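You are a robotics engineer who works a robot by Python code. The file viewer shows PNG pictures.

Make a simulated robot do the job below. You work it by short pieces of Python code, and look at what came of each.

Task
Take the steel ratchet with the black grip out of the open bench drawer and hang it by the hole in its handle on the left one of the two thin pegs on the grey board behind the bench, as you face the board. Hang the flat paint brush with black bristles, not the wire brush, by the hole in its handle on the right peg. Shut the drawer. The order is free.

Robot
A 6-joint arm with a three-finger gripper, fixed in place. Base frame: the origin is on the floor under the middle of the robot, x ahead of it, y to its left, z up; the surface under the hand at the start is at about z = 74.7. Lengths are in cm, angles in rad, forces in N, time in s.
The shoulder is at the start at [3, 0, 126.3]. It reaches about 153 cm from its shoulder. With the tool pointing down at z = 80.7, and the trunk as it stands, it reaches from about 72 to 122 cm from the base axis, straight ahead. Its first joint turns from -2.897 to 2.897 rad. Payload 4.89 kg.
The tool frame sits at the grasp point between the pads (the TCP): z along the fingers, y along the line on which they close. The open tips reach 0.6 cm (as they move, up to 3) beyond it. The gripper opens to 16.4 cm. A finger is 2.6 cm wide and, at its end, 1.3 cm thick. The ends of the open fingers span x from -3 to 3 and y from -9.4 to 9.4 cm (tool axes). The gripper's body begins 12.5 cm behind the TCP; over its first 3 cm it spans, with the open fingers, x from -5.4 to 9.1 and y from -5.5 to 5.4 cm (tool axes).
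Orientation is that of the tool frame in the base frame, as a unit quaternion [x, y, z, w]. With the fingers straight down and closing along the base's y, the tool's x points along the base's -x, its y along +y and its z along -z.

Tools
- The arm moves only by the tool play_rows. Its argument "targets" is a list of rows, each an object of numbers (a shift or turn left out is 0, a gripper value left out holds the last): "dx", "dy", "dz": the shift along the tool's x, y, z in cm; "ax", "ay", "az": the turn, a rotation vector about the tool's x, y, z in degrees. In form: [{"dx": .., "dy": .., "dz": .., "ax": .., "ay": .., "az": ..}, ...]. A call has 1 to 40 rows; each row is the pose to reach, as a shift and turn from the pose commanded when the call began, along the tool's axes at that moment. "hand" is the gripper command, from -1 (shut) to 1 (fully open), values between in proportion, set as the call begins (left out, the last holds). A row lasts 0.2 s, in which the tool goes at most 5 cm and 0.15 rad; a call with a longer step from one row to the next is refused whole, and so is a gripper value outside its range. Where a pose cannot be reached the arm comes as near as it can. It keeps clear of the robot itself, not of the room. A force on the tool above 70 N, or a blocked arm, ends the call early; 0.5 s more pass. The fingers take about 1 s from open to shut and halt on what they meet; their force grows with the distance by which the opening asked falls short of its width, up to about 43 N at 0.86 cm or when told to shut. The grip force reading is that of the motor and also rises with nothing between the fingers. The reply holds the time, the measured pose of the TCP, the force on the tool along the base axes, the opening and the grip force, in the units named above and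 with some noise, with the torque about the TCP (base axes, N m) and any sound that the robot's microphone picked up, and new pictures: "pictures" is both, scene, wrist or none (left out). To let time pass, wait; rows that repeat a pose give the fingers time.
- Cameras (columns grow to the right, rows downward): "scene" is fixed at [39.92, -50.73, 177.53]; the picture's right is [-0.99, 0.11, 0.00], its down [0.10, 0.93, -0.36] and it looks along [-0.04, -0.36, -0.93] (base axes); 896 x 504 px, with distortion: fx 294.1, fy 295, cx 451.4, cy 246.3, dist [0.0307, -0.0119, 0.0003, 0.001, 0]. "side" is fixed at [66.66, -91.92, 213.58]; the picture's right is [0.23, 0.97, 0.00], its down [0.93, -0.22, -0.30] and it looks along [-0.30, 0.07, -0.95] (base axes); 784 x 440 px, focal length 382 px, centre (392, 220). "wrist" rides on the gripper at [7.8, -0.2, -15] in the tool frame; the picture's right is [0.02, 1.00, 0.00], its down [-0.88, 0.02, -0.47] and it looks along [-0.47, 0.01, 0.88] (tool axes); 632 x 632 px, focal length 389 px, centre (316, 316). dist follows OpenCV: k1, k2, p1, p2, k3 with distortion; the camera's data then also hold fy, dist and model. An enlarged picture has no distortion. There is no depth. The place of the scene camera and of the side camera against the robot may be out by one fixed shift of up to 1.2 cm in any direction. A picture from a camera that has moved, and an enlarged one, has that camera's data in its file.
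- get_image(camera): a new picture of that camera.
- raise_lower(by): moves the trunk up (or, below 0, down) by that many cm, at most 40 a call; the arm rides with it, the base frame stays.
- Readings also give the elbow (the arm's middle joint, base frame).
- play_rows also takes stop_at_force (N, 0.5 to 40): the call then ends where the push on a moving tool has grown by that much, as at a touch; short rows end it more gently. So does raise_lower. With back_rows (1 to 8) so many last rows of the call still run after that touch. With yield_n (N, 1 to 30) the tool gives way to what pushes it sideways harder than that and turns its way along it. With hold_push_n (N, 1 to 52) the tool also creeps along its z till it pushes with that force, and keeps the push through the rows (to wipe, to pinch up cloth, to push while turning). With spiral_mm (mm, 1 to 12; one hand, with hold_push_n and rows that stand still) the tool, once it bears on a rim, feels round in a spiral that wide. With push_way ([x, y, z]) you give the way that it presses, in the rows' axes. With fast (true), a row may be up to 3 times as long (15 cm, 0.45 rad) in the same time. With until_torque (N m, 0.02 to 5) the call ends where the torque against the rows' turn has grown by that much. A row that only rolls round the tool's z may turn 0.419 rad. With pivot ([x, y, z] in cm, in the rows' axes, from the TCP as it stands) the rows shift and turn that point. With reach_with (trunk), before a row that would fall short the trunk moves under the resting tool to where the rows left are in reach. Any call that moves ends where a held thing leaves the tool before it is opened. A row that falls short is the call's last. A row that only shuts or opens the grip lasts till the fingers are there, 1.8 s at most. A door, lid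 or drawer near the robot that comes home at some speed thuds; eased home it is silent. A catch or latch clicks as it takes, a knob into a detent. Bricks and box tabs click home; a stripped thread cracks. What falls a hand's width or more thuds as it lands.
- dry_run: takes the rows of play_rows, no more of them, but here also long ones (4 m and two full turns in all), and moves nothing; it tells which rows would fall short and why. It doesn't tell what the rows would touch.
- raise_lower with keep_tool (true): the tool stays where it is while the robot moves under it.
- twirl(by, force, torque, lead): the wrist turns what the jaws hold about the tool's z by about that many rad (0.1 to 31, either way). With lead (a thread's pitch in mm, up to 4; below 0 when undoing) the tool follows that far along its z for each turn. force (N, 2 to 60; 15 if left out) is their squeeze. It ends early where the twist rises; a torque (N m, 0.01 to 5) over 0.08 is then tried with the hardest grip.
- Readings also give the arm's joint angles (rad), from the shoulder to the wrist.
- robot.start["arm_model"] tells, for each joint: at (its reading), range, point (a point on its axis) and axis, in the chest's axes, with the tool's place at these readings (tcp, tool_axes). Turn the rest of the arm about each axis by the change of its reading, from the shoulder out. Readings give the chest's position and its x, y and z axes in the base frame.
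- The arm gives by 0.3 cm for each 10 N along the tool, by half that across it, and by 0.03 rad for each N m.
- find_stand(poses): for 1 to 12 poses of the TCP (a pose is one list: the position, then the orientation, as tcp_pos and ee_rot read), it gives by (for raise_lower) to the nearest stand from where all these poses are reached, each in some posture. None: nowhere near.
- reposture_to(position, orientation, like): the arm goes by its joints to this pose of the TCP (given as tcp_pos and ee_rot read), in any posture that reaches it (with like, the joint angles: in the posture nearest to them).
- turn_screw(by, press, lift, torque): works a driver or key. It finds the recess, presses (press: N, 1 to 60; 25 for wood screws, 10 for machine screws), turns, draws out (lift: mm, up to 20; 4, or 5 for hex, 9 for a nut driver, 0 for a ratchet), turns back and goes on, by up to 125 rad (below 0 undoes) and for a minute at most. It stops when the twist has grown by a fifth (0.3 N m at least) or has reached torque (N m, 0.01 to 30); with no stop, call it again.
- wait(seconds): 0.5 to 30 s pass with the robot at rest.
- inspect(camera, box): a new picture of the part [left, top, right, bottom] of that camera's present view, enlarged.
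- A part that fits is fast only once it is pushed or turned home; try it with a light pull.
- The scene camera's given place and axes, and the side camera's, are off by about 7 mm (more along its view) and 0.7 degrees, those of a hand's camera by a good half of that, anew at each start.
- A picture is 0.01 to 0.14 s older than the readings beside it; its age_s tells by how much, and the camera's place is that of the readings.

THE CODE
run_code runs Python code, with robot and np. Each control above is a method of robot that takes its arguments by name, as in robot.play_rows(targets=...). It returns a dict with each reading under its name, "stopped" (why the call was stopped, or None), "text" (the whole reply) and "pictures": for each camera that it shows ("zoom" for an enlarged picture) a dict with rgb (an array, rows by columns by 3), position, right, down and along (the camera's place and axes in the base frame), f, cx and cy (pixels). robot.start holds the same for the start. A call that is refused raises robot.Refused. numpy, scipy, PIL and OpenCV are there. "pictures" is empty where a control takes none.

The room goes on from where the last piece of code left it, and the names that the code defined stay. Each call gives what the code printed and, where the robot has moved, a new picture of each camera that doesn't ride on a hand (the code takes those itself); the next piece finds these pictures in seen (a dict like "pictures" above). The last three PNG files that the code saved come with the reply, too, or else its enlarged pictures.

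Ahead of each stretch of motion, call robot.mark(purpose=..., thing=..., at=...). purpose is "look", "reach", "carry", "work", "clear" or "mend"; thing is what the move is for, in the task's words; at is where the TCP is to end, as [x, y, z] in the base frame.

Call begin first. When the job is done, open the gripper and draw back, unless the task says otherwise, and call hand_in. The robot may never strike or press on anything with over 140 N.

Request:
begin()

```text
The code runs in /workdir/runs/start0.
time_s: 0.0
tcp_pos: [14.39, -55.3, 149.98]
ee_rot: [0.0, 1.0, 0.0, -0.001]
ft_force: [0.2, -0.2, 0.7]
moment: [0.02, -0.01, 0.04]
gripper_width: 16.37
gripper_force: 0.1
joint angles: [1.367, -0.136, 0.0, 1.667, 0.0, 1.571, -1.367]
elbow: [1.43, 7.73, 185.01]
trunk travel left (down, up): [-31.0, 8.0]
chest position: [-0.02, 0.01, 126.28]
chest axes: [[1.0, 0.0, 0.0], [0.0, 1.0, 0.0], [0.0, 0.0, 1.0]]
at 0 s; pictures: scene, side
```

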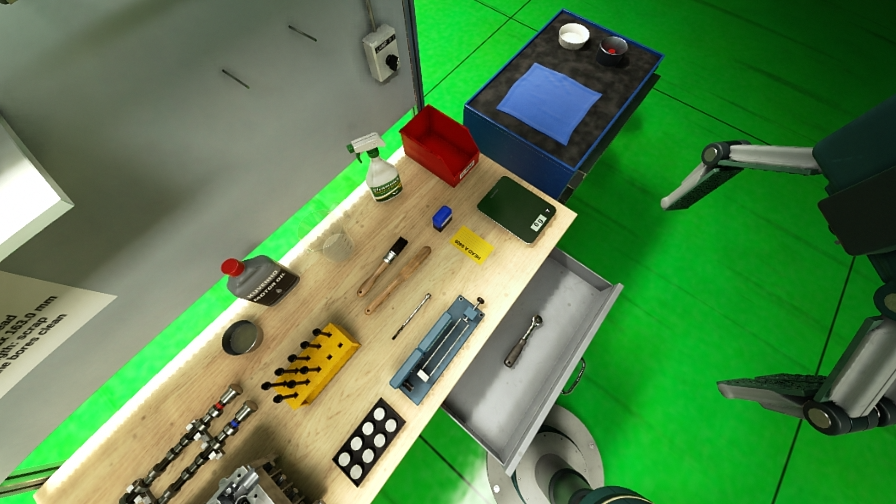

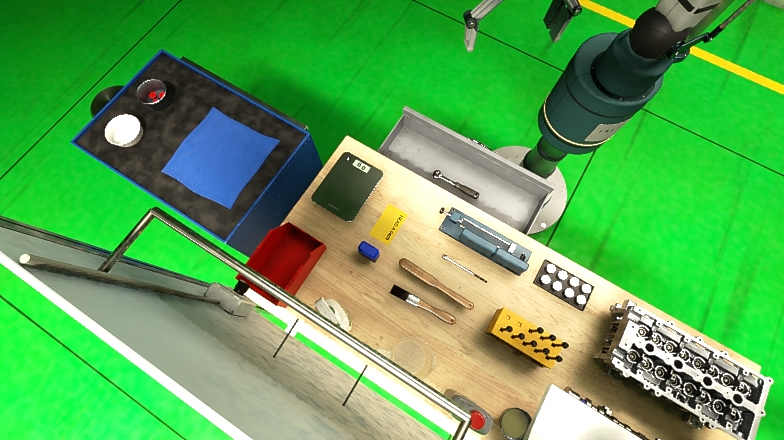

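```python
s=robot.start
print(s.keys())
for k,v in s.items():
    if k not in('pictures',): print(k,v)
for k,p in s['pictures'].items():
    print(k,{a:b for a,b in p.items() if a!='rgb'})
print([m for m in dir(robot) if not m.startswith('_')])
z1=robot.inspect(camera='scene',box=[480,295,570,385])
z2=robot.inspect(camera='scene',box=[335,225,445,325])
z3=robot.inspect(camera='scene',box=[205,10,335,100])
print({a:b for a,b in z1['pictures']['zoom'].items() if a!='rgb'}, z1['pictures']['zoom']['rgb'].shape)
```

```text
dict_keys(['stopped', 'text', 'time_s', 'tcp_pos', 'ee_rot', 'ft_force', 'moment', 'gripper_width', 'gripper_force', 'joint angles', 'elbow', 'trunk travel left (down, up)', 'chest position', 'chest axes', 'pictures', 'arm_model'])
stopped None
text time_s: 0.0
tcp_pos: [14.39, -55.3, 149.98]
ee_rot: [0.0, 1.0, 0.0, -0.001]
ft_force: [0.2, -0.2, 0.7]
moment: [0.02, -0.01, 0.04]
gripper_width: 16.37
gripper_force: 0.1
joint angles: [1.367, -0.136, 0.0, 1.667, 0.0, 1.571, -1.367]
elbow: [1.43, 7.73, 185.01]
trunk travel left (down, up): [-31.0, 8.0]
chest position: [-0.02, 0.01, 126.28]
chest axes: [[1.0, 0.0, 0.0], [0.0, 1.0, 0.0], [0.0, 0.0, 1.0]]
time_s 0.0
tcp_pos [14.39, -55.3, 149.98]
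ee_rot [0.0, 1.0, 0.0, -0.001]
ft_force [0.2, -0.2, 0.7]
moment [0.02, -0.01, 0.04]
gripper_width 16.37
gripper_force 0.1
joint angles [1.367, -0.136, 0.0, 1.667, 0.0, 1.571, -1.367]
elbow [1.43, 7.73, 185.01]
trunk travel left (down, up) [-31.0, 8.0]
chest position [-0.02, 0.01, 126.28]
chest axes [[1.0, 0.0, 0.0], [0.0, 1.0, 0.0], [0.0, 0.0, 1.0]]
arm_model {'at': [1.36677, -0.13596, 0.0, 1.66644, 0.0, 1.5708, -1.36712], 'range': [[-2.86234, 2.86234], [-0.90757, 1.46608], [0.0, 0.0], [0.48869, 2.9147], [-2.86234, 2.86234], [-2.00713, 2.00713], [-3.00197, 3.00197]], 'point': [[3.0, 0.0, -17.8], [3.0, 0.0, 0.0], [2.51, 2.36, 17.62], [1.37, 7.87, 58.73], [12.41, -45.47, 53.51], [14.43, -55.27, 53.51], [14.43, -55.27, 47.01]], 'axis': [[0.0, 0.0, -1.0], [0.0, 0.0, 0.0], [0.0, 0.0, 0.0], [0.0, 0.0, 0.0], [0.2026, -0.9793, 0.0], [0.9793, 0.2026, -0.0001], [-0.0001, 0.0, -1.0]], 'slides': [False, False, False, False, False, False, False], 'tcp': [14.43, -55.27, 23.81], 'tool_axes': [[-1.0, -0.0003, 0.0001], [-0.0003, 1.0, 0.0], [-0.0001, 0.0, -1.0]]}
scene {'position': array([ 39.92, -50.73, 177.53]), 'right': array([-0.9938,  0.1114,  0.    ]), 'down': array([ 0.1038,  0.9259, -0.3633]), 'along': array([-0.0405, -0.3611, -0.9317]), 'f': 294.1, 'cx': 451.4, 'cy': 246.3, 'fy': 295.0, 'dist': array([ 0.0307, -0.0119,  0.0003,  0.001 ,  0.    ]), 'model': 'radial', 'age_s': 0.09}
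wrist {'position': array([  6.64, -55.46, 164.98]), 'right': array([-2.190e-02,  9.998e-01,  5.000e-04]), 'down': array([0.8811, 0.0191, 0.4725]), 'along': array([ 0.4724,  0.0109, -0.8813]), 'f': 388.7, 'cx': 316.0, 'cy': 316.0, 'age_s': 0.035}
side {'position': array([ 66.66, -91.92, 213.58]), 'right': array([0.2308, 0.973 , 0.    ]), 'down': array([ 0.9268, -0.2199, -0.3044]), 'along': array([-0.2962,  0.0703, -0.9525]), 'f': 381.6, 'cx': 392.0, 'cy': 220.0, 'age_s': 0.098}
['Refused', 'start']
{'position': array([ 39.92, -50.73, 177.53]), 'right': array([-0.9938,  0.1114,  0.    ]), 'down': array([ 0.1038,  0.9259, -0.3633]), 'along': array([-0.0405, -0.3611, -0.9317]), 'f': 1669.4, 'cx': 33.1, 'cy': -273.9, 'age_s': 0.09} (506, 896, 3)
at 0 s; pictures: 002_zoom.png, 003_zoom.png, 004_zoom.png
```

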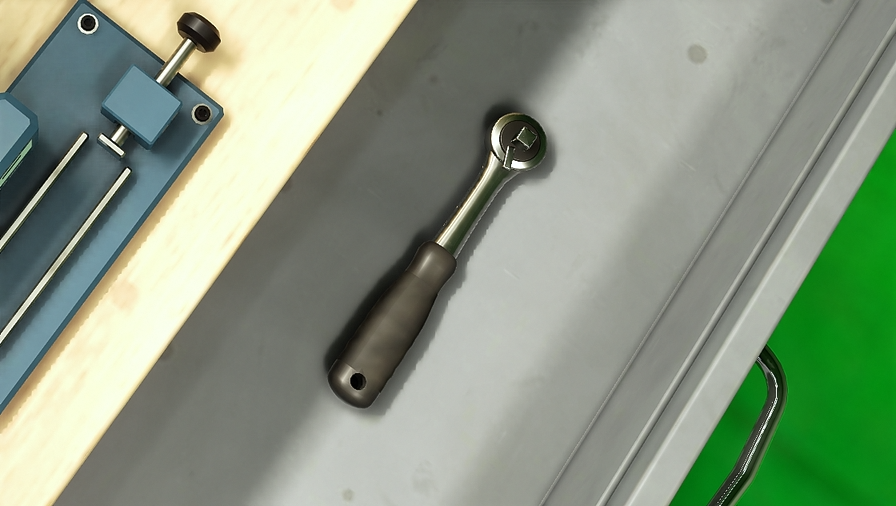

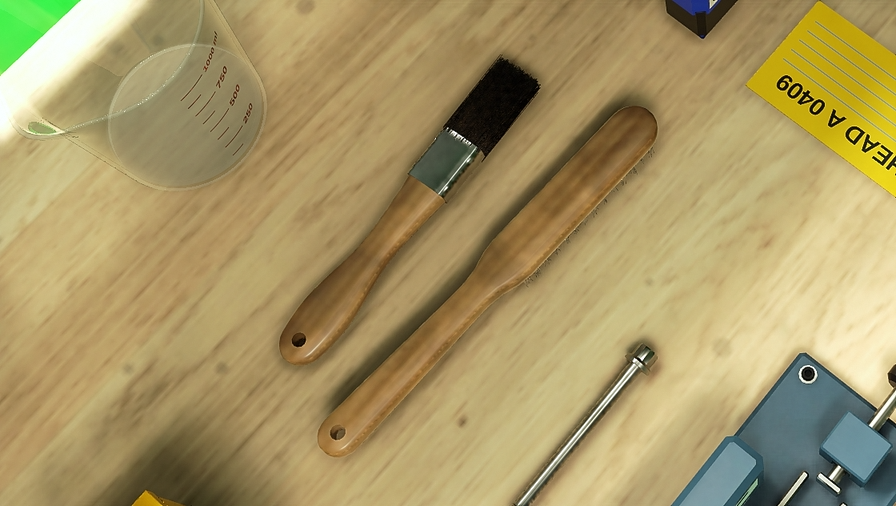

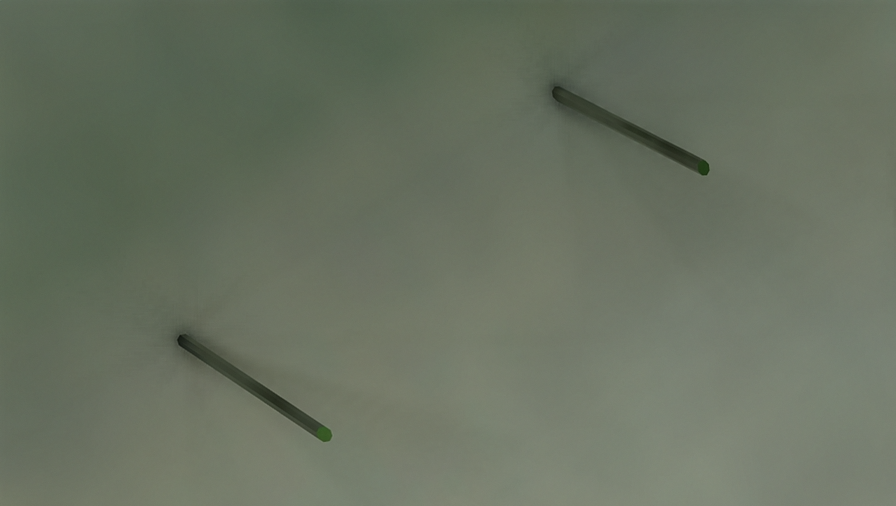

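```python
Z={}
Z['sr']=z1['pictures']['zoom'];Z['sb']=z2['pictures']['zoom'];Z['sp']=z3['pictures']['zoom']
Z['dr']=robot.inspect(camera='side',box=[420,155,500,215])['pictures']['zoom']
Z['db']=robot.inspect(camera='side',box=[375,250,485,335])['pictures']['zoom']
Z['dp']=robot.inspect(camera='side',box=[255,305,385,415])['pictures']['zoom']
for k in Z: print(k,Z[k]['f'],Z[k]['cx'],Z[k]['cy'],Z[k]['rgb'].shape)
```

```text
sr 1669.4 33.1 -273.9 (506, 896, 3)
sb 1494.3 758.9 107.7 (506, 896, 3)
sp 1682.2 1470.4 1326.9 (506, 896, 3)
dr 2798.3 -106.7 476.7 (440, 784, 3)
db 1975.3 195.3 -155.3 (440, 784, 3)
dp 1526.4 680.0 -340.0 (440, 784, 3)
at 0 s; pictures: 005_zoom.png, 006_zoom.png, 007_zoom.png
```

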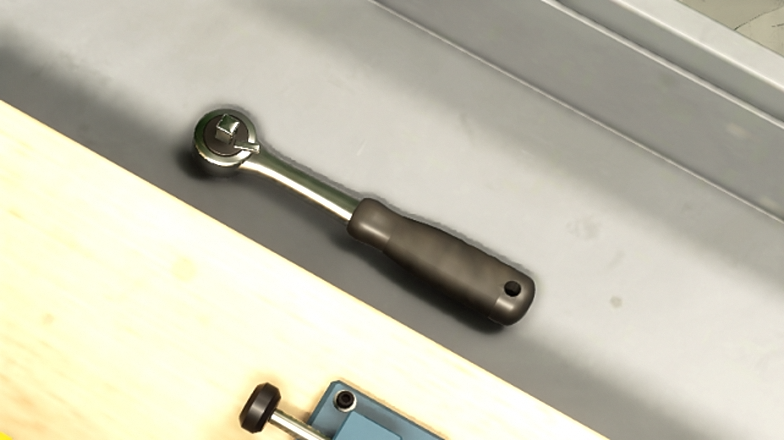

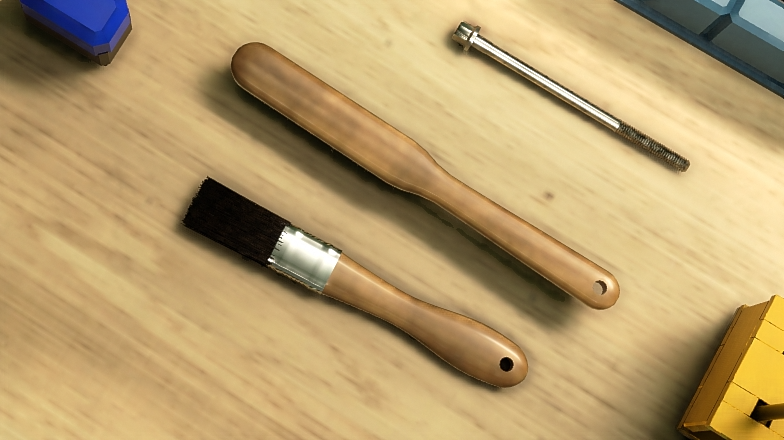

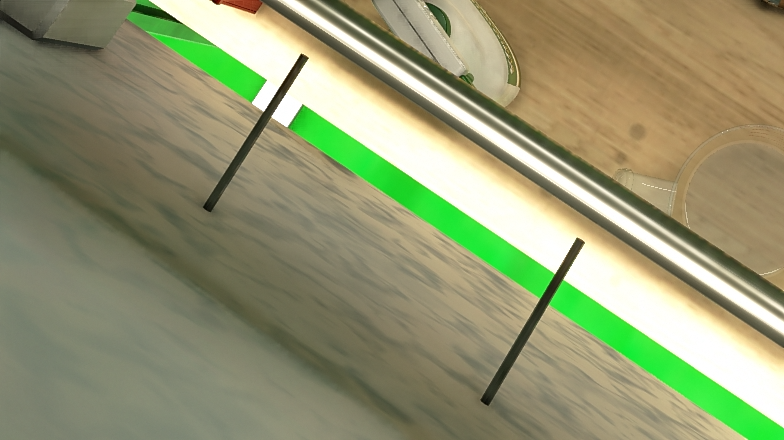

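```python
import cv2
from scipy.spatial.transform import Rotation as Rot, Slerp
from PIL import Image
np.set_printoptions(precision=3,suppress=True,linewidth=150)
def ray(p,u,v):
    if 'dist' in p and p.get('dist') is not None:
        K=np.array([[p['f'],0,p['cx']],[0,p.get('fy',p['f']),p['cy']],[0,0,1]])
        x,y=cv2.undistortPoints(np.array([[[u,v]]],float),K,np.array(p['dist']))[0,0]
    else:
        x,y=(u-p['cx'])/p['f'],(v-p['cy'])/p['f']
    d=np.array(p['right'])*x+np.array(p['down'])*y+np.array(p['along'])
    return np.array(p['position'],float),d/np.linalg.norm(d)
def tri(*obs):
    A=np.zeros((3,3));b=np.zeros(3);rs=[]
    for p,u,v in obs:
        o,d=ray(p,u,v);M=np.eye(3)-np.outer(d,d);A+=M;b+=M@o;rs.append((o,M))
    X=np.linalg.solve(A,b)
    return X,[round(float(np.linalg.norm(M@(X-o))),2) for o,M in rs]
def proj(p,X):
    d=np.array(X,float)-p['position'];x=d@p['right']/(d@p['along']);y=d@p['down']/(d@p['along'])
    if 'dist' in p and p.get('dist') is not None:
        k1,k2,p1,p2,k3=p['dist'];r2=x*x+y*y;c=1+k1*r2+k2*r2*r2+k3*r2**3
        x,y=x*c+2*p1*x*y+p2*(r2+2*x*x),y*c+p1*(r2+2*y*y)+2*p2*x*y
    return np.array([p['cx']+p['f']*x,p['cy']+p.get('fy',p['f'])*y])
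def onz(p,u,v,z):
    o,d=ray(p,u,v);return o+d*(z-o[2])/d[2]
SC=s['pictures']['scene'];SD=s['pictures']['side']
pts={'r_hole':((Z['sr'],358,381),(Z['dr'],512,288)),
'r_sq':((Z['sr'],527,138),(Z['dr'],227,123)),
'r_neck':((Z['sr'],441,249),(Z['dr'],357,213)),
'b_hole':((Z['sb'],299,340),(Z['db'],506,364)),
'w_hole':((Z['sb'],338,433),(Z['db'],600,287)),
'b_fer1':((Z['sb'],409,174),(Z['db'],323,293)),
'b_fer2':((Z['sb'],443,196),(Z['db'],341,254)),
'b_tip1':((Z['sb'],501,55),(Z['db'],183,223)),
'b_tip2':((Z['sb'],541,84),(Z['db'],208,177)),
'bolt':((Z['sb'],644,354),(Z['db'],464,35)),
'pR_root':((Z['sp'],557,93),(Z['dp'],208,208)),
'pR_tip':((Z['sp'],704,168),(Z['dp'],304,56)),
'pL_root':((Z['sp'],183,340),(Z['dp'],486,402)),
'pL_tip':((Z['sp'],326,435),(Z['dp'],581,240)),
'bench_corner':((SC,577,215),(SD,347,136)),
'drawer_c1':((SC,623,286),(SD,404,107)),
'drawer_c2':((SC,509,474),(SD,555,186)),
'gauge_knob':((Z['sr'],198,32),(Z['dr'],259,407)),
'gauge_scr':((Z['sr'],201,113),(Z['dr'],345,401)),
}
P={}
for k,o in pts.items():
    P[k],e=tri(*o);print(k,P[k],e)
Image.fromarray(s['pictures']['wrist']['rgb']).save('w0.png')
```

```text
r_hole [ 22.195 -48.54   78.919] [0.01, 0.01]
r_sq [ 10.022 -60.383  79.096] [0.13, 0.13]
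r_neck [ 16.038 -54.912  78.079] [0.02, 0.02]
b_hole [ 64.575 -72.484  91.581] [0.21, 0.21]
w_hole [ 61.654 -66.311  94.378] [0.22, 0.22]
b_fer1 [ 57.991 -82.071  91.386] [0.22, 0.22]
b_fer2 [ 55.987 -80.426  91.401] [0.22, 0.22]
b_tip1 [ 51.995 -89.327  91.456] [0.17, 0.17]
b_tip2 [ 49.618 -87.168  91.289] [0.15, 0.15]
bolt [ 44.68  -69.456  91.546] [0.19, 0.19]
pR_root [  64.152 -113.549  139.529] [0.09, 0.09]
pR_tip [  58.595 -108.039  140.297] [0.07, 0.07]
pL_root [  74.875 -102.809  139.629] [0.22, 0.22]
pL_tip [ 69.29  -97.268 140.367] [0.21, 0.21]
bench_corner [ -6.929 -91.336  89.565] [0.24, 0.24]
drawer_c1 [-17.041 -67.169  84.999] [0.25, 0.25]
drawer_c2 [ 28.84  -23.969  89.032] [0.14, 0.14]
gauge_knob [ 29.775 -66.016  92.99 ] [0.01, 0.01]
gauge_scr [ 30.219 -62.031  92.548] [0.04, 0.04]
at 0 s; pictures: w0.png
```

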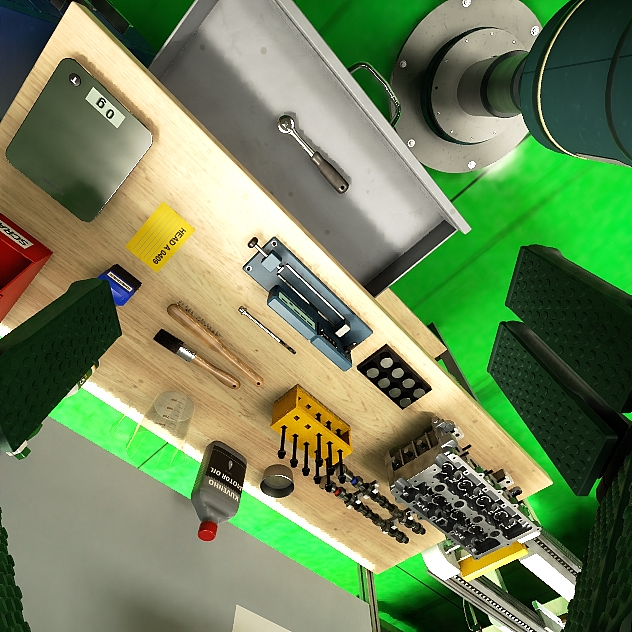

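```python
W0=s['pictures']['wrist']
Z['wr']=robot.inspect(camera='wrist',box=[260,100,366,206])['pictures']['zoom']
Z['wb']=robot.inspect(camera='wrist',box=[145,285,275,415])['pictures']['zoom']
Z['wd']=robot.inspect(camera='wrist',box=[270,20,490,240])['pictures']['zoom']
```

```text
at 0 s; pictures: 008_zoom.png, 009_zoom.png, 010_zoom.png
```

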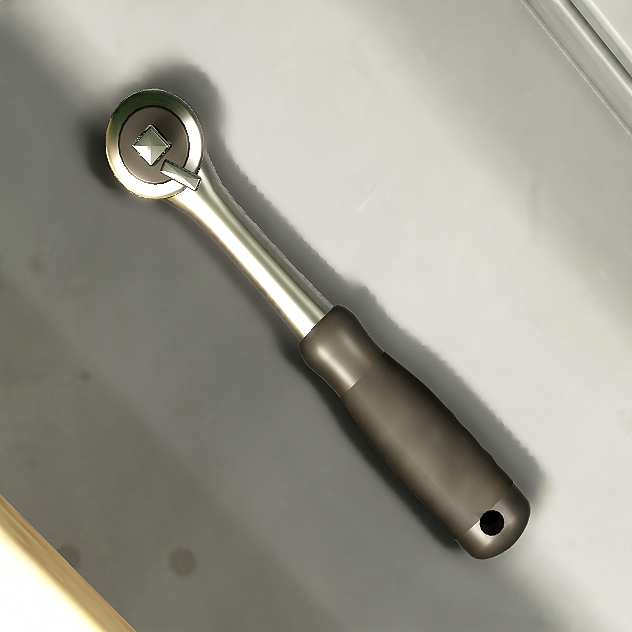

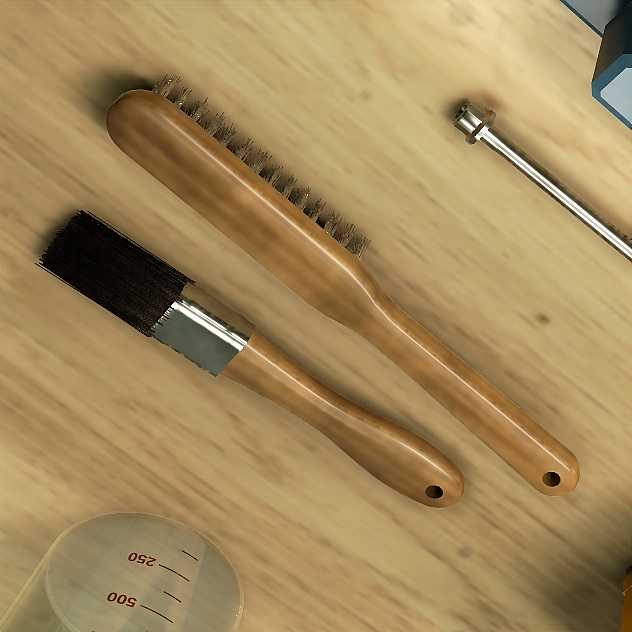

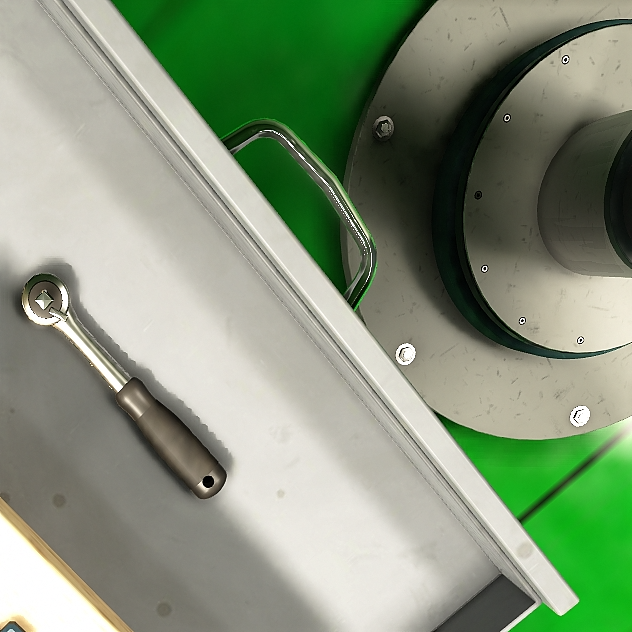

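```python
Z['sd']=robot.inspect(camera='scene',box=[420,240,660,490])['pictures']['zoom']
Z['dd']=robot.inspect(camera='side',box=[360,95,570,245])['pictures']['zoom']
Z['sl']=robot.inspect(camera='scene',box=[200,0,560,260])['pictures']['zoom']
```

```text
at 0 s; pictures: 011_zoom.png, 012_zoom.png, 013_zoom.png
```

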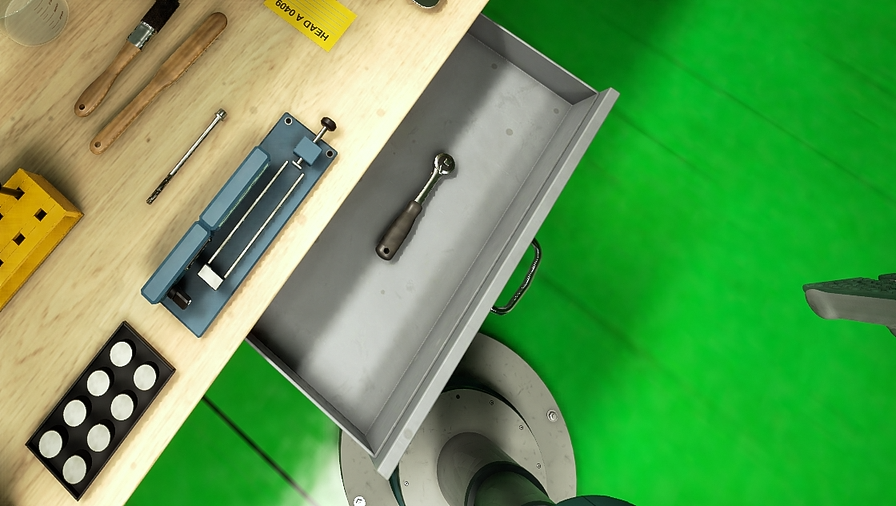

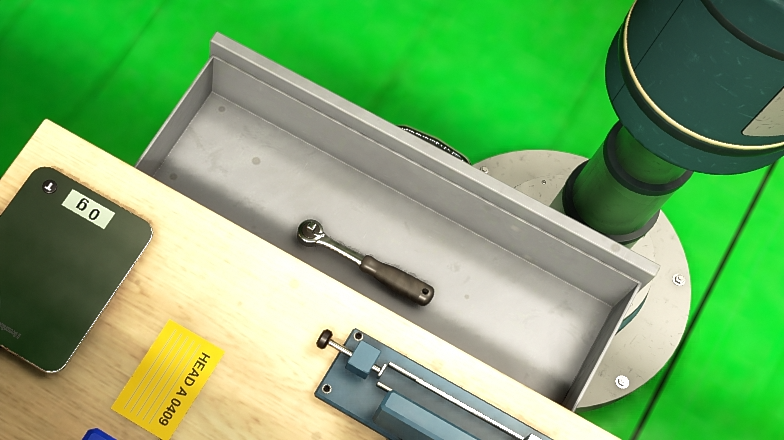

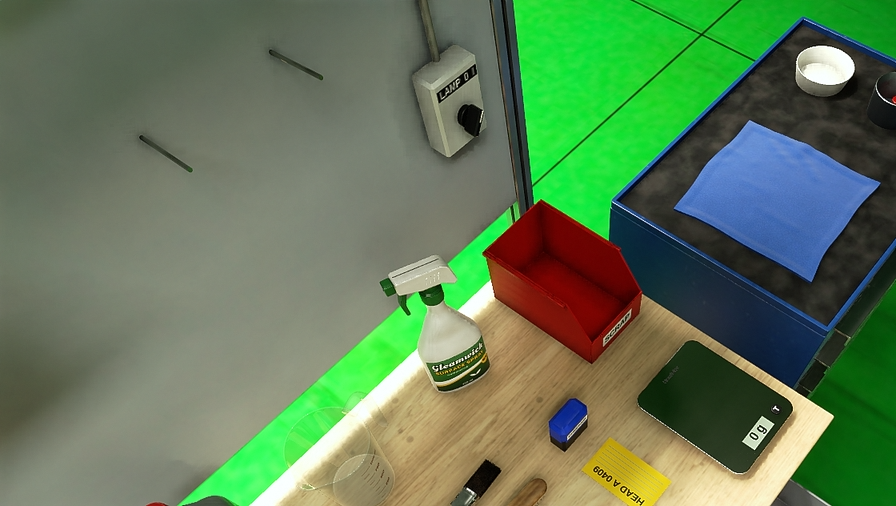

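```python
obs={
'r_hole':[('sr',358,381),('dr',512,288),('wr',491.5,522.5)],
'r_sq':[('sr',527,138),('dr',227,123),('wr',151,145)],
'b_hole':[('sb',299,340),('db',506,364),('wb',434,491.5)],
'w_hole':[('sb',338,433),('db',600,287),('wb',551,479)],
'bolt':[('sb',644,354),('db',464,35),('wb',471,120)],
'pR_root':[('sp',557,93),('dp',208,208)],
'pR_tip':[('sp',704,168),('dp',304,56)],
'pL_root':[('sp',183,340),('dp',486,402)],
'pL_tip':[('sp',326,435),('dp',581,240)],
'bench_corner':[('sl',833,416),('dd',46,119),('W0',73,2)],
'drawer_c1':[('sd',619,93),('dd',217,32)],
'drawer_c2':[('sd',387,479),('dd',659,265),('wd',579,600)],
'drawer_c2i':[('sd',377,470),('dd',654,277),('wd',561,615)],
'gauge_knob':[('sr',198,32),('dr',259,407),('W0',253,242.5)],
'gauge_scr':[('sr',201,113),('dr',345,401),('wd',14,629)],
'stain1':[('sd',509,132),('dd',256,161)],
'stain2':[('sd',556,111),('dd',222,109)],
'plate_bolt1':[('sd',552,416),('dd',485,170),('wd',383,128)],
'plate_bolt3':[('sd',360,502),('dd',622,382),('wd',580,416)],
'scaleT':[('sl',776,409),('dd',50,187),('W0',75,80)],
}
Z['W0']=W0;Z['SC']=SC;Z['SD']=SD
camof=lambda k:{'s':0,'d':1,'w':2,'W':2}[k[0]] if k not in('SC','SD') else (0 if k=='SC' else 1)
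def corr(p,c):
    q=dict(p);R=Rot.from_rotvec(c[3:6]).as_matrix()
    q['position']=np.array(p['position'])+c[:3]
    for a in('right','down','along'):q[a]=R@np.array(p[a])
    return q
from scipy.optimize import least_squares
names=list(obs)
X0=np.array([tri(*[(Z[k],u,v) for k,u,v in obs[n]])[0] for n in names])
for n in names: print(n,*tri(*[(Z[k],u,v) for k,u,v in obs[n]]))
def res(x):
    C=x[:18].reshape(3,6);X=x[18:].reshape(-1,3);r=[]
    for n,Xn in zip(names,X):
        for k,u,v in obs[n]:
            r+=list((proj(corr(Z[k],C[camof(k)]),Xn)-[u,v])/1.2)
    for i,(a,b) in enumerate([(.8,.008),(.8,.008),(.3,.005)]):
        r+=list(C[i,:3]/a)+list(C[i,3:]/b)
    D=dict(zip(names,X))
    r.append((D['stain1'][2]-74.7)/.3);r.append((D['stain2'][2]-74.7)/.3)
    r.append((D['drawer_c1'][2]-D['drawer_c2'][2])/.1);r.append((D['pR_tip'][2]-D['pL_tip'][2])/.1)
    r.append((np.linalg.norm(D['plate_bolt1'][:2])-np.linalg.norm(D['plate_bolt3'][:2]))/.2)
    return np.array(r)
sol=least_squares(res,np.r_[np.zeros(18),X0.ravel()],loss='soft_l1')
CC=sol.x[:18].reshape(3,6);P=dict(zip(names,sol.x[18:].reshape(-1,3)))
print(CC,sol.cost,np.abs(sol.fun).max())
U=np.array([1,1,0])/2**.5;F=np.array([1,-1,0])/2**.5;UP=np.array([0,0,1.])
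def B(X): return np.array([X@F,X@U,X[2]])
def Wd(f,u,z): return F*f+U*u+UP*z
for n in names: print(n,P[n],B(P[n]))
```

```text
r_hole [ 21.924 -48.753  78.232] [0.26, 0.43, 0.67]
r_sq [  9.919 -60.735  79.136] [0.46, 0.3, 0.72]
b_hole [ 64.473 -72.732  92.455] [0.45, 0.36, 0.55]
w_hole [ 61.577 -66.613  95.097] [0.41, 0.39, 0.56]
bolt [ 44.664 -69.717  91.966] [0.3, 0.38, 0.53]
pR_root [  64.152 -113.549  139.529] [0.09, 0.09]
pR_tip [  58.595 -108.039  140.297] [0.07, 0.07]
pL_root [  74.875 -102.809  139.629] [0.22, 0.22]
pL_tip [ 69.29  -97.268 140.367] [0.21, 0.21]
bench_corner [ -6.275 -91.414  91.231] [0.73, 0.13, 0.74]
drawer_c1 [-16.136 -66.909  86.852] [0.3, 0.3]
drawer_c2 [ 28.066 -22.578  86.378] [0.19, 0.52, 0.49]
drawer_c2i [ 29.229 -23.539  86.062] [0.08, 0.5, 0.45]
gauge_knob [ 29.71  -66.323  93.098] [0.34, 0.29, 0.62]
gauge_scr [ 29.759 -62.29   91.248] [0.28, 0.6, 0.76]
stain1 [ -2.321 -64.451  75.848] [0.2, 0.2]
stain2 [-11.203 -67.037  75.828] [0.24, 0.24]
plate_bolt1 [ -0.765 -29.256  65.103] [7.71, 1.91, 7.41]
plate_bolt3 [24.917  5.698  6.013] [0.07, 0.69, 0.75]
scaleT [  3.841 -92.767  93.192] [0.66, 0.11, 0.75]
[[-0.169  0.109  1.211 -0.001 -0.005  0.003]
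 [-0.217 -0.627  0.282  0.    -0.005  0.001]
 [ 0.207  0.252 -0.096  0.006  0.001 -0.003]] 154.20686266254347 75.73864156506082
r_hole [ 22.015 -48.572  77.057] [ 49.912 -18.778  77.057]
r_sq [  9.832 -60.741  77.818] [ 49.903 -35.998  77.818]
b_hole [ 65.147 -72.909  91.575] [97.621 -5.489 91.575]
w_hole [ 62.187 -66.712  94.273] [91.146 -3.2   94.273]
bolt [ 45.062 -69.843  91.017] [ 81.25  -17.523  91.017]
pR_root [  64.445 -113.834  140.753] [126.062 -34.923 140.753]
pR_tip [  58.907 -108.438  141.394] [118.331 -35.023 141.394]
pL_root [  75.139 -103.155  140.824] [126.073 -19.811 140.824]
pL_tip [ 69.595 -97.717 141.417] [118.308 -19.885 141.417]
bench_corner [ -6.678 -91.985  89.883] [ 60.321 -69.765  89.883]
drawer_c1 [-16.645 -67.406  85.811] [ 35.893 -59.433  85.811]
drawer_c2 [ 28.21  -22.173  85.811] [35.626  4.269 85.811]
drawer_c2i [ 29.398 -23.144  85.511] [37.153  4.423 85.511]
gauge_knob [ 29.865 -66.439  92.107] [ 68.097 -25.862  92.107]
gauge_scr [ 30.163 -62.327  91.066] [ 65.401 -22.744  91.066]
stain1 [ -2.607 -64.898  74.673] [ 44.047 -47.733  74.673]
stain2 [-11.57  -67.532  74.687] [ 39.571 -55.933  74.687]
plate_bolt1 [ -2.925 -26.115  54.347] [ 16.397 -20.534  54.347]
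plate_bolt3 [25.238  7.138  3.269] [12.799 22.893  3.269]
scaleT [  3.636 -93.337  91.973] [ 68.57  -63.428  91.973]
at 0 s; pictures: none, as the robot has not moved
```

```python
obs['plate_bolt1']=[('sd',552,416),('wd',383,128)]
X0=np.array([tri(*[(Z[k],u,v) for k,u,v in obs[n]])[0] for n in names])
sol=least_squares(res,np.r_[np.zeros(18),X0.ravel()],loss='soft_l1')
CC=sol.x[:18].reshape(3,6);P=dict(zip(names,sol.x[18:].reshape(-1,3)))
print(CC,sol.cost,np.abs(sol.fun).max())
for n in names: print(n,P[n],B(P[n]))
def cz(k): return corr(Z[k],CC[camof(k)])
def T(*o): 
    X,e=tri(*[(cz(k),u,v) for k,u,v in o]);return B(X),e
print('spray head back',T(('sl',443,259),('SD',319,300)))
print('spray nozzle',T(('sl',386,287),('dp',467,79)))
print('oil cap',T(('SC',231,267),('SD',478,421),('W0',207,533)))
print('handle a',T(('sd',538,250),('wd',268,126)))
print('handle b',T(('sd',503,310),('wd',369,262)))
print('handle root a',T(('sd',533,240),('wd',228,146)))
print('switch',T(('sl',472,120),('SD',243,286)))
print('bin corner',T(('sl',541,201),('SD',243,277)))
for k,u,v in [('sd',489,0),('sd',124,506),('dd',617,440),('dd',46,119)]: print('edge',B(onz(cz(k),u,v,90)))
for n,k,u,v in [('tip1','sb',501,55),('tip2','sb',541,84),('fer1','sb',409,174),('fer2','sb',443,196),('fer3','sb',446,128),('fer4','sb',480,150),('waist1','sb',358,250),('waist2','sb',383,270),('end','sb',286,359),('belly1','sb',299,309),('belly2','sb',333,340)]: print('brush',n,B(onz(cz(k),u,v,91.2)))
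for n,k,u,v in [('end','sb',324,451),('head','sb',650,112),('e1','sb',480,257),('e2','sb',612,116),('e3','sb',420,325),('e4','sb',330,413)]: print('wire',n,B(onz(cz(k),u,v,93.8)))
for n,k,u,v in [('end','wr',512,548),('head','wr',152,144),('g0a','wr',301,341),('g0b','wr',337,306),('w1','wr',342,398),('w2','wr',384,352),('m1','wr',398,476),('m2','wr',455,418),('e1','wr',457,540),('e2','wr',513,482)]: print('ratchet',n,B(onz(cz(k),u,v,76)))
def Rxz(x,z):
    z=np.array(z,float);z/=np.linalg.norm(z);x=np.array(x,float);x=x-z*(x@z);x/=np.linalg.norm(x)
    return Rot.from_matrix(np.c_[x,np.cross(z,x),z])
def pose(p,R): return [float(a) for a in list(p)+list(R.as_quat())]
Rdown=Rxz(U,-UP);Rhang=Rxz(UP,F-0.09*UP)
tests={'ratchet':pose(Wd(49.9,-25,76),Rdown),'brush':pose(Wd(97.8,-12,91),Rdown),'hangL':pose(Wd(120,-20,135),Rhang),'hangR':pose(Wd(120,-35,135),Rhang),
'handle':pose(Wd(30,-27.5,80),Rdown),'handle_shut':pose(Wd(56,-27.5,80),Rdown)}
for k,p in tests.items():
    print(k,robot.find_stand(poses=[p])['text'])
```

```text
[[ 0.125  2.926  1.885  0.032 -0.009 -0.002]
 [ 0.194  0.508  0.054  0.032 -0.008 -0.006]
 [ 0.308  3.705  0.118  0.039 -0.001 -0.008]] 145.69692229688613 90.67730372807787
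r_hole [ 22.536 -42.202  76.572] [ 45.776 -13.906  76.572]
r_sq [ 10.149 -54.462  76.974] [ 45.687 -31.334  76.974]
b_hole [ 66.01  -67.542  90.508] [94.436 -1.083 90.508]
w_hole [ 63.041 -61.348  93.436] [87.956  1.198 93.436]
bolt [ 45.69  -64.3    90.036] [ 77.775 -13.16   90.036]
pR_root [  64.873 -110.556  138.975] [124.047 -32.302 138.975]
pR_tip [  59.291 -105.063  139.814] [116.216 -32.366 139.814]
pL_root [ 75.764 -99.837 139.429] [124.168 -17.022 139.429]
pL_tip [ 70.192 -94.338 140.168] [116.34  -17.074 140.168]
bench_corner [ -6.709 -86.296  88.217] [ 56.277 -65.765  88.217]
drawer_c1 [-15.873 -61.392  86.097] [ 32.187 -54.635  86.097]
drawer_c2 [ 28.944 -15.749  86.114] [31.603  9.33  86.114]
drawer_c2i [ 30.132 -16.783  85.914] [33.174  9.439 85.914]
gauge_knob [ 30.342 -60.811  91.302] [ 64.455 -21.545  91.302]
gauge_scr [ 30.667 -56.616  90.341] [ 61.719 -18.349  90.341]
stain1 [ -2.015 -58.567  74.577] [ 39.988 -42.838  74.577]
stain2 [-10.972 -61.16   74.586] [ 35.488 -51.005  74.586]
plate_bolt1 [ -0.43  -31.58   77.687] [ 22.027 -22.635  77.687]
plate_bolt3 [26.362 17.061  2.721] [ 6.577 30.705  2.721]
scaleT [  3.684 -87.8    90.281] [ 64.689 -59.479  90.281]
spray head back (array([111.161, -35.516, 115.391]), [0.03, 0.03])
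spray nozzle (array([113.655, -27.659, 115.731]), [0.28, 0.28])
oil cap (array([114.992,  12.584, 111.493]), [0.13, 0.24, 0.19])
handle a (array([ 27.892, -28.248,  79.099]), [0.1, 0.1])
handle b (array([ 28.152, -17.593,  80.164]), [0.04, 0.04])
handle root a (array([ 30.26 , -28.952,  80.787]), [0.48, 0.48])
switch (array([117.835, -50.928, 122.851]), [0.14, 0.14])
bin corner (array([116.97 , -60.864, 101.575]), [0.3, 0.3])
edge [ 56.289 -53.091  90.   ]
edge [56.317 30.89  90.   ]
edge [56.799 13.167 90.   ]
edge [ 57.008 -65.129  90.   ]
brush tip1 [ 96.919 -22.148  91.2  ]
brush tip2 [ 93.632 -22.248  91.2  ]
brush fer1 [ 96.112 -12.728  91.2  ]
brush fer2 [ 93.509 -12.991  91.2  ]
brush fer3 [ 96.348 -16.363  91.2  ]
brush fer4 [ 93.717 -16.61   91.2  ]
brush waist1 [95.25 -7.27 91.2 ]
brush waist2 [93.207 -7.308 91.2  ]
brush end [94.01   0.197 91.2  ]
brush belly1 [95.512 -2.437 91.2  ]
brush belly2 [92.615 -2.354 91.2  ]
wire end [87.737  2.415 93.8  ]
wire head [ 86.312 -24.502  93.8  ]
wire e1 [ 88.356 -11.371  93.8  ]
wire e2 [ 87.955 -22.873  93.8  ]
wire e3 [88.374 -6.212 93.8  ]
wire e4 [88.947  0.674 93.8  ]
ratchet end [ 45.874 -12.577  76.   ]
ratchet head [ 45.688 -31.329  76.   ]
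ratchet g0a [ 46.454 -23.238  76.   ]
ratchet g0b [ 44.725 -23.167  76.   ]
ratchet w1 [ 46.742 -20.829  76.   ]
ratchet w2 [ 44.582 -20.888  76.   ]
ratchet m1 [ 47.15  -17.443  76.   ]
ratchet m2 [ 44.279 -17.45   76.   ]
ratchet e1 [ 47.147 -14.239  76.   ]
ratchet e2 [ 44.264 -14.305  76.   ]
ratchet by: -20.0
brush by: 0.0
hangL by: 0.0
hangR by: 0.0
handle by: -20.0
handle_shut by: -10.0
at 0 s; pictures: scene, side
```

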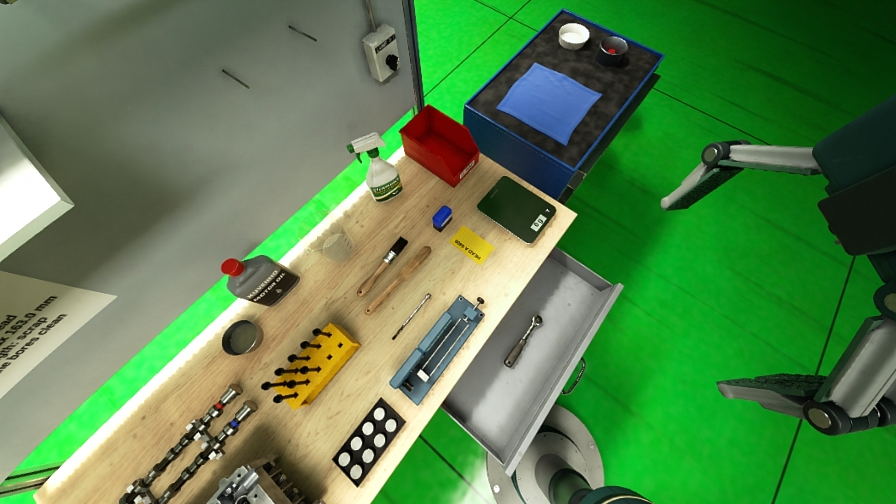

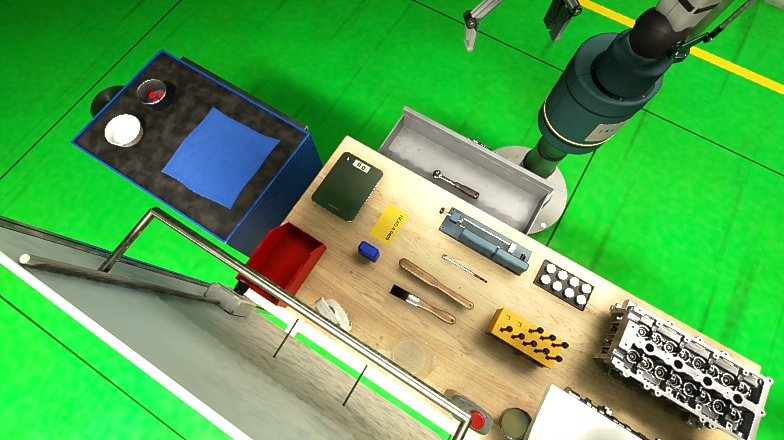

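```python
obs.pop('plate_bolt1');names=list(obs)
def res(x):
    C=x[:18].reshape(3,6);X=x[18:].reshape(-1,3);r=[]
    for n,Xn in zip(names,X):
        for k,u,v in obs[n]:
            r+=list((proj(corr(Z[k],C[camof(k)]),Xn)-[u,v])/1.2)
    for i,(a,b) in enumerate([(.8,.008),(.8,.008),(.3,.005)]):
        r+=list(C[i,:3]/a)+list(C[i,3:]/b)
    D=dict(zip(names,X))
    r.append((D['stain1'][2]-74.7)/.3);r.append((D['stain2'][2]-74.7)/.3)
    r.append((D['drawer_c1'][2]-D['drawer_c2'][2])/.1);r.append((D['pR_tip'][2]-D['pL_tip'][2])/.1)
    return np.array(r)
X0=np.array([tri(*[(Z[k],u,v) for k,u,v in obs[n]])[0] for n in names])
sol=least_squares(res,np.r_[np.zeros(18),X0.ravel()],loss='soft_l1')
CC=sol.x[:18].reshape(3,6);P=dict(zip(names,sol.x[18:].reshape(-1,3)))
print(CC,sol.cost,np.abs(sol.fun).max())
for n in names: print(n,P[n],B(P[n]))
print('spray head back',T(('sl',443,259),('SD',319,300)))
print('spray nozzle',T(('sl',386,287),('dp',467,79)))
print('oil cap',T(('SC',231,267),('SD',478,421),('W0',207,533)))
print('handle a',T(('sd',538,250),('wd',268,126)))
print('handle b',T(('sd',503,310),('wd',369,262)))
print('handle root a',T(('sd',533,240),('wd',228,146)))
print('switch',T(('sl',472,120),('SD',243,286)))
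print('shelf corner',T(('SC',74,206),('SD',551,384)))
for k,u,v in [('sd',489,0),('sd',124,506),('dd',617,440),('dd',46,119)]: print('edge',B(onz(cz(k),u,v,90)))
for n,k,u,v in [('tip1','sb',501,55),('tip2','sb',541,84),('fer1','sb',409,174),('fer2','sb',443,196),('fer3','sb',446,128),('fer4','sb',480,150),('waist1','sb',358,250),('waist2','sb',383,270),('end','sb',286,359),('belly1','sb',299,309),('belly2','sb',333,340)]: print('brush',n,B(onz(cz(k),u,v,91.2)))
for n,k,u,v in [('end','sb',324,451),('head','sb',650,112),('e1','sb',480,257),('e2','sb',612,116),('e3','sb',420,325),('e4','sb',330,413)]: print('wire',n,B(onz(cz(k),u,v,93.8)))
for n,k,u,v in [('end','wr',512,548),('head','wr',152,144),('g0a','wr',301,341),('g0b','wr',337,306),('w1','wr',342,398),('w2','wr',384,352),('m1','wr',398,476),('m2','wr',455,418),('e1','wr',457,540),('e2','wr',513,482)]: print('ratchet',n,B(onz(cz(k),u,v,76)))
Z['dl']=robot.inspect(camera='side',box=[0,180,500,440])['pictures']['zoom']
Z['sg']=robot.inspect(camera='scene',box=[620,60,896,480])['pictures']['zoom']
Z['dg']=robot.inspect(camera='side',box=[430,0,784,200])['pictures']['zoom']
```

```text
[[-0.159 -0.168  1.104 -0.003 -0.002  0.004]
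 [-0.205 -0.595  0.072 -0.002 -0.002  0.003]
 [ 0.051  0.095 -0.132  0.002  0.002 -0.001]] 16.262281763948415 8.568808670556319
r_hole [ 21.684 -49.077  77.261] [ 50.035 -19.37   77.261]
r_sq [  9.56  -61.23   78.096] [ 50.056 -36.536  78.096]
b_hole [ 64.774 -73.233  91.719] [97.586 -5.981 91.719]
w_hole [ 61.825 -67.053  94.383] [91.13  -3.697 94.383]
bolt [ 44.745 -70.21   91.165] [ 81.286 -18.007  91.165]
pR_root [  64.295 -113.922  140.803] [126.018 -35.092 140.803]
pR_tip [  58.772 -108.553  141.448] [118.316 -35.2   141.448]
pL_root [  74.934 -103.257  140.821] [126.    -20.028 140.821]
pL_tip [ 69.397 -97.833 141.438] [118.249 -20.108 141.438]
bench_corner [ -6.842 -92.387  90.198] [ 60.489 -70.166  90.198]
drawer_c1 [-16.985 -67.885  85.885] [ 35.992 -60.012  85.885]
drawer_c2 [ 27.833 -22.714  85.881] [35.742  3.62  85.881]
drawer_c2i [ 29.024 -23.668  85.548] [37.259  3.787 85.548]
gauge_knob [ 29.588 -66.842  92.284] [ 68.186 -26.343  92.284]
gauge_scr [ 29.871 -62.737  91.222] [ 65.483 -23.24   91.222]
stain1 [ -2.988 -65.378  74.702] [ 44.116 -48.343  74.702]
stain2 [-11.962 -68.024  74.718] [ 39.642 -56.558  74.718]
plate_bolt3 [24.636  5.974  4.124] [13.196 21.644  4.124]
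scaleT [  3.455 -93.715  92.259] [ 68.71  -63.823  92.259]
spray head back (array([113.831, -39.039, 117.402]), [0.0, 0.0])
spray nozzle (array([116.217, -31.267, 117.572]), [0.26, 0.26])
oil cap (array([117.251,   8.207, 112.468]), [0.11, 0.26, 0.17])
handle a (array([ 32.436, -33.536,  79.796]), [0.06, 0.06])
handle b (array([ 32.591, -23.006,  80.474]), [0.01, 0.01])
handle root a (array([ 34.742, -34.162,  81.548]), [0.5, 0.5])
switch (array([120.381, -53.966, 125.308]), [0.1, 0.1])
shelf corner (array([105.054,   5.21 , 150.866]), [0.08, 0.08])
edge [ 60.26 -58.55  90.  ]
edge [59.927 25.02  90.   ]
edge [60.411  7.719 90.   ]
edge [ 60.379 -70.271  90.   ]
brush tip1 [100.899 -27.079  91.2  ]
brush tip2 [ 97.572 -27.187  91.2  ]
brush fer1 [ 99.909 -17.586  91.2  ]
brush fer2 [ 97.288 -17.861  91.2  ]
brush fer3 [100.214 -21.242  91.2  ]
brush fer4 [ 97.56  -21.499  91.2  ]
brush waist1 [ 98.941 -12.118  91.2  ]
brush waist2 [ 96.886 -12.167  91.2  ]
brush end [97.564 -4.674 91.2  ]
brush belly1 [99.119 -7.288 91.2  ]
brush belly2 [96.207 -7.224 91.2  ]
wire end [91.186 -2.438 93.8  ]
wire head [ 90.164 -29.402  93.8  ]
wire e1 [ 92.021 -16.179  93.8  ]
wire e2 [ 91.798 -27.752  93.8  ]
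wire e3 [ 91.959 -11.02   93.8  ]
wire e4 [92.425 -4.158 93.8  ]
ratchet end [ 50.192 -17.953  76.   ]
ratchet head [ 50.166 -36.578  76.   ]
ratchet g0a [ 50.861 -28.508  76.   ]
ratchet g0b [ 49.136 -28.453  76.   ]
ratchet w1 [ 51.127 -26.113  76.   ]
ratchet w2 [ 48.975 -26.191  76.   ]
ratchet m1 [ 51.504 -22.751  76.   ]
ratchet m2 [ 48.645 -22.787  76.   ]
ratchet e1 [ 51.472 -19.58   76.   ]
ratchet e2 [ 48.605 -19.678  76.   ]
at 0 s; pictures: 021_zoom.png, 022_zoom.png, 023_zoom.png
```

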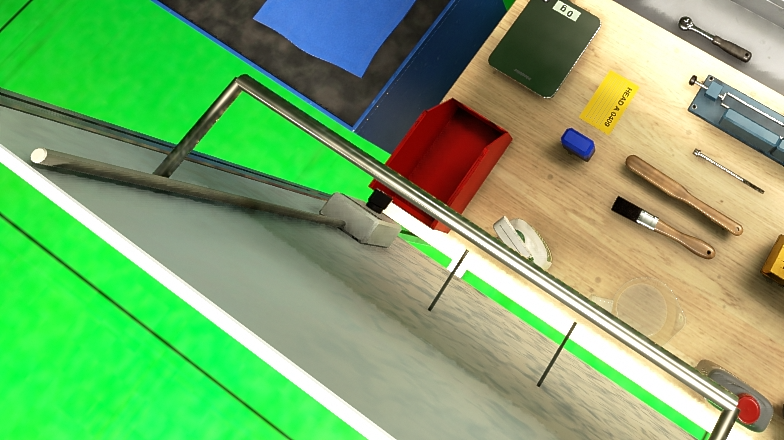

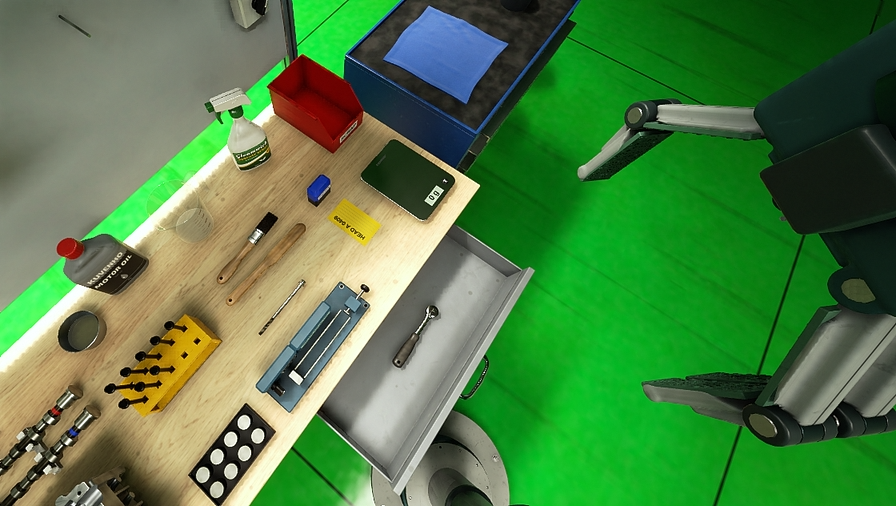

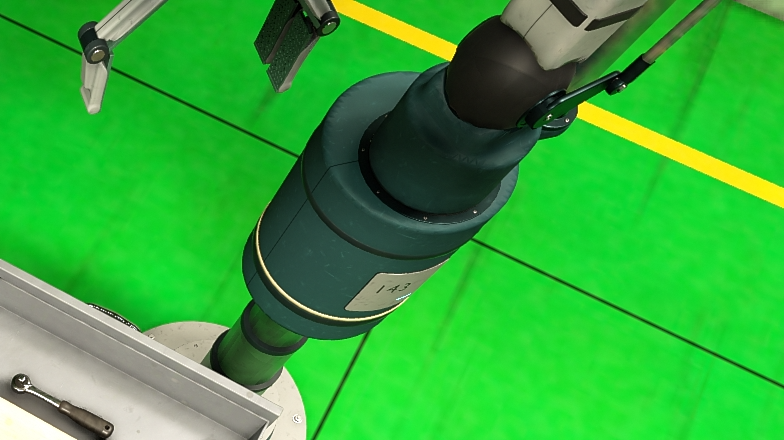

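```python
def onf(p,u,v,f):
    o,d=ray(p,u,v);return o+d*(f-o@F)/(d@F)
a=onf(cz('dl'),163,172,126);print('rail root',B(a),'corner',B(onz(cz('dl'),243,80,a[2])),B(onz(cz('dl'),733,405,a[2])))
print('jug base',B(onz(cz('sb'),186,116,90.5)),B(onz(cz('wb'),143,577,90.5)),'rim',T(('sl',328,448),('dl',648,313)))
def tiltR(x,deg): 
    t=np.radians(deg);return Rxz(x,-UP*np.cos(t)+F*np.sin(t))
tests={'ratchet':pose(Wd(50.1,-22.5,77.7),Rdown),'brush':pose(Wd(97.8,-13,93),Rdown),'hangL':pose(Wd(122,-20,138),Rhang),'hangR':pose(Wd(122,-35,134),Rhang),'preL':pose(Wd(100,-20,138),Rhang)}
print(robot.find_stand(poses=list(tests.values()))['text'])
for nm,x in (('U',U),('-F',-F),('-U',-U)):
    for d in (0,15,25,35):
        print(nm,d,[robot.find_stand(poses=[pose(Wd(f,-28.2,82),tiltR(x,d))])['text'] for f in (25,56)])
r=robot.get_image(camera='wrist');print(r.keys(),r['text'])
for i in range(4):
    r=robot.get_image(camera='wrist');p=r['pictures']['wrist'];print(p['position'],p['along'],p['right'])
```

```text
rail root [126.    -59.069 159.026] corner [115.384 -58.951 159.026] [115.359  -5.247 159.026]
jug base [113.89  -11.625  90.5  ] [113.235 -12.165  90.5  ] rim (array([113.444, -11.337, 104.724]), [0.07, 0.07])
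by: -20.0
U 0 ['by: -20.0', 'by: -10.0']
U 15 ['by: None', 'by: -20.0']
U 25 ['by: None', 'by: -20.0']
U 35 ['by: None', 'by: -30.0']
-F 0 ['by: -20.0', 'by: -10.0']
-F 15 ['by: None', 'by: -20.0']
-F 25 ['by: None', 'by: -20.0']
-F 35 ['by: None', 'by: -30.0']
-U 0 ['by: -20.0', 'by: -10.0']
-U 15 ['by: None', 'by: -20.0']
-U 25 ['by: None', 'by: -20.0']
-U 35 ['by: None', 'by: -30.0']
dict_keys(['stopped', 'text', 'taken', 'pictures']) taken
[  6.64 -55.46 164.98] [ 0.472  0.011 -0.881] [-0.022  1.     0.001]
[  6.64 -55.46 164.98] [ 0.472  0.011 -0.881] [-0.022  1.     0.001]
[  6.64 -55.46 164.98] [ 0.472  0.011 -0.881] [-0.022  1.     0.001]
[  6.64 -55.46 164.98] [ 0.472  0.011 -0.881] [-0.022  1.     0.001]
at 0 s; pictures: scene, side
```

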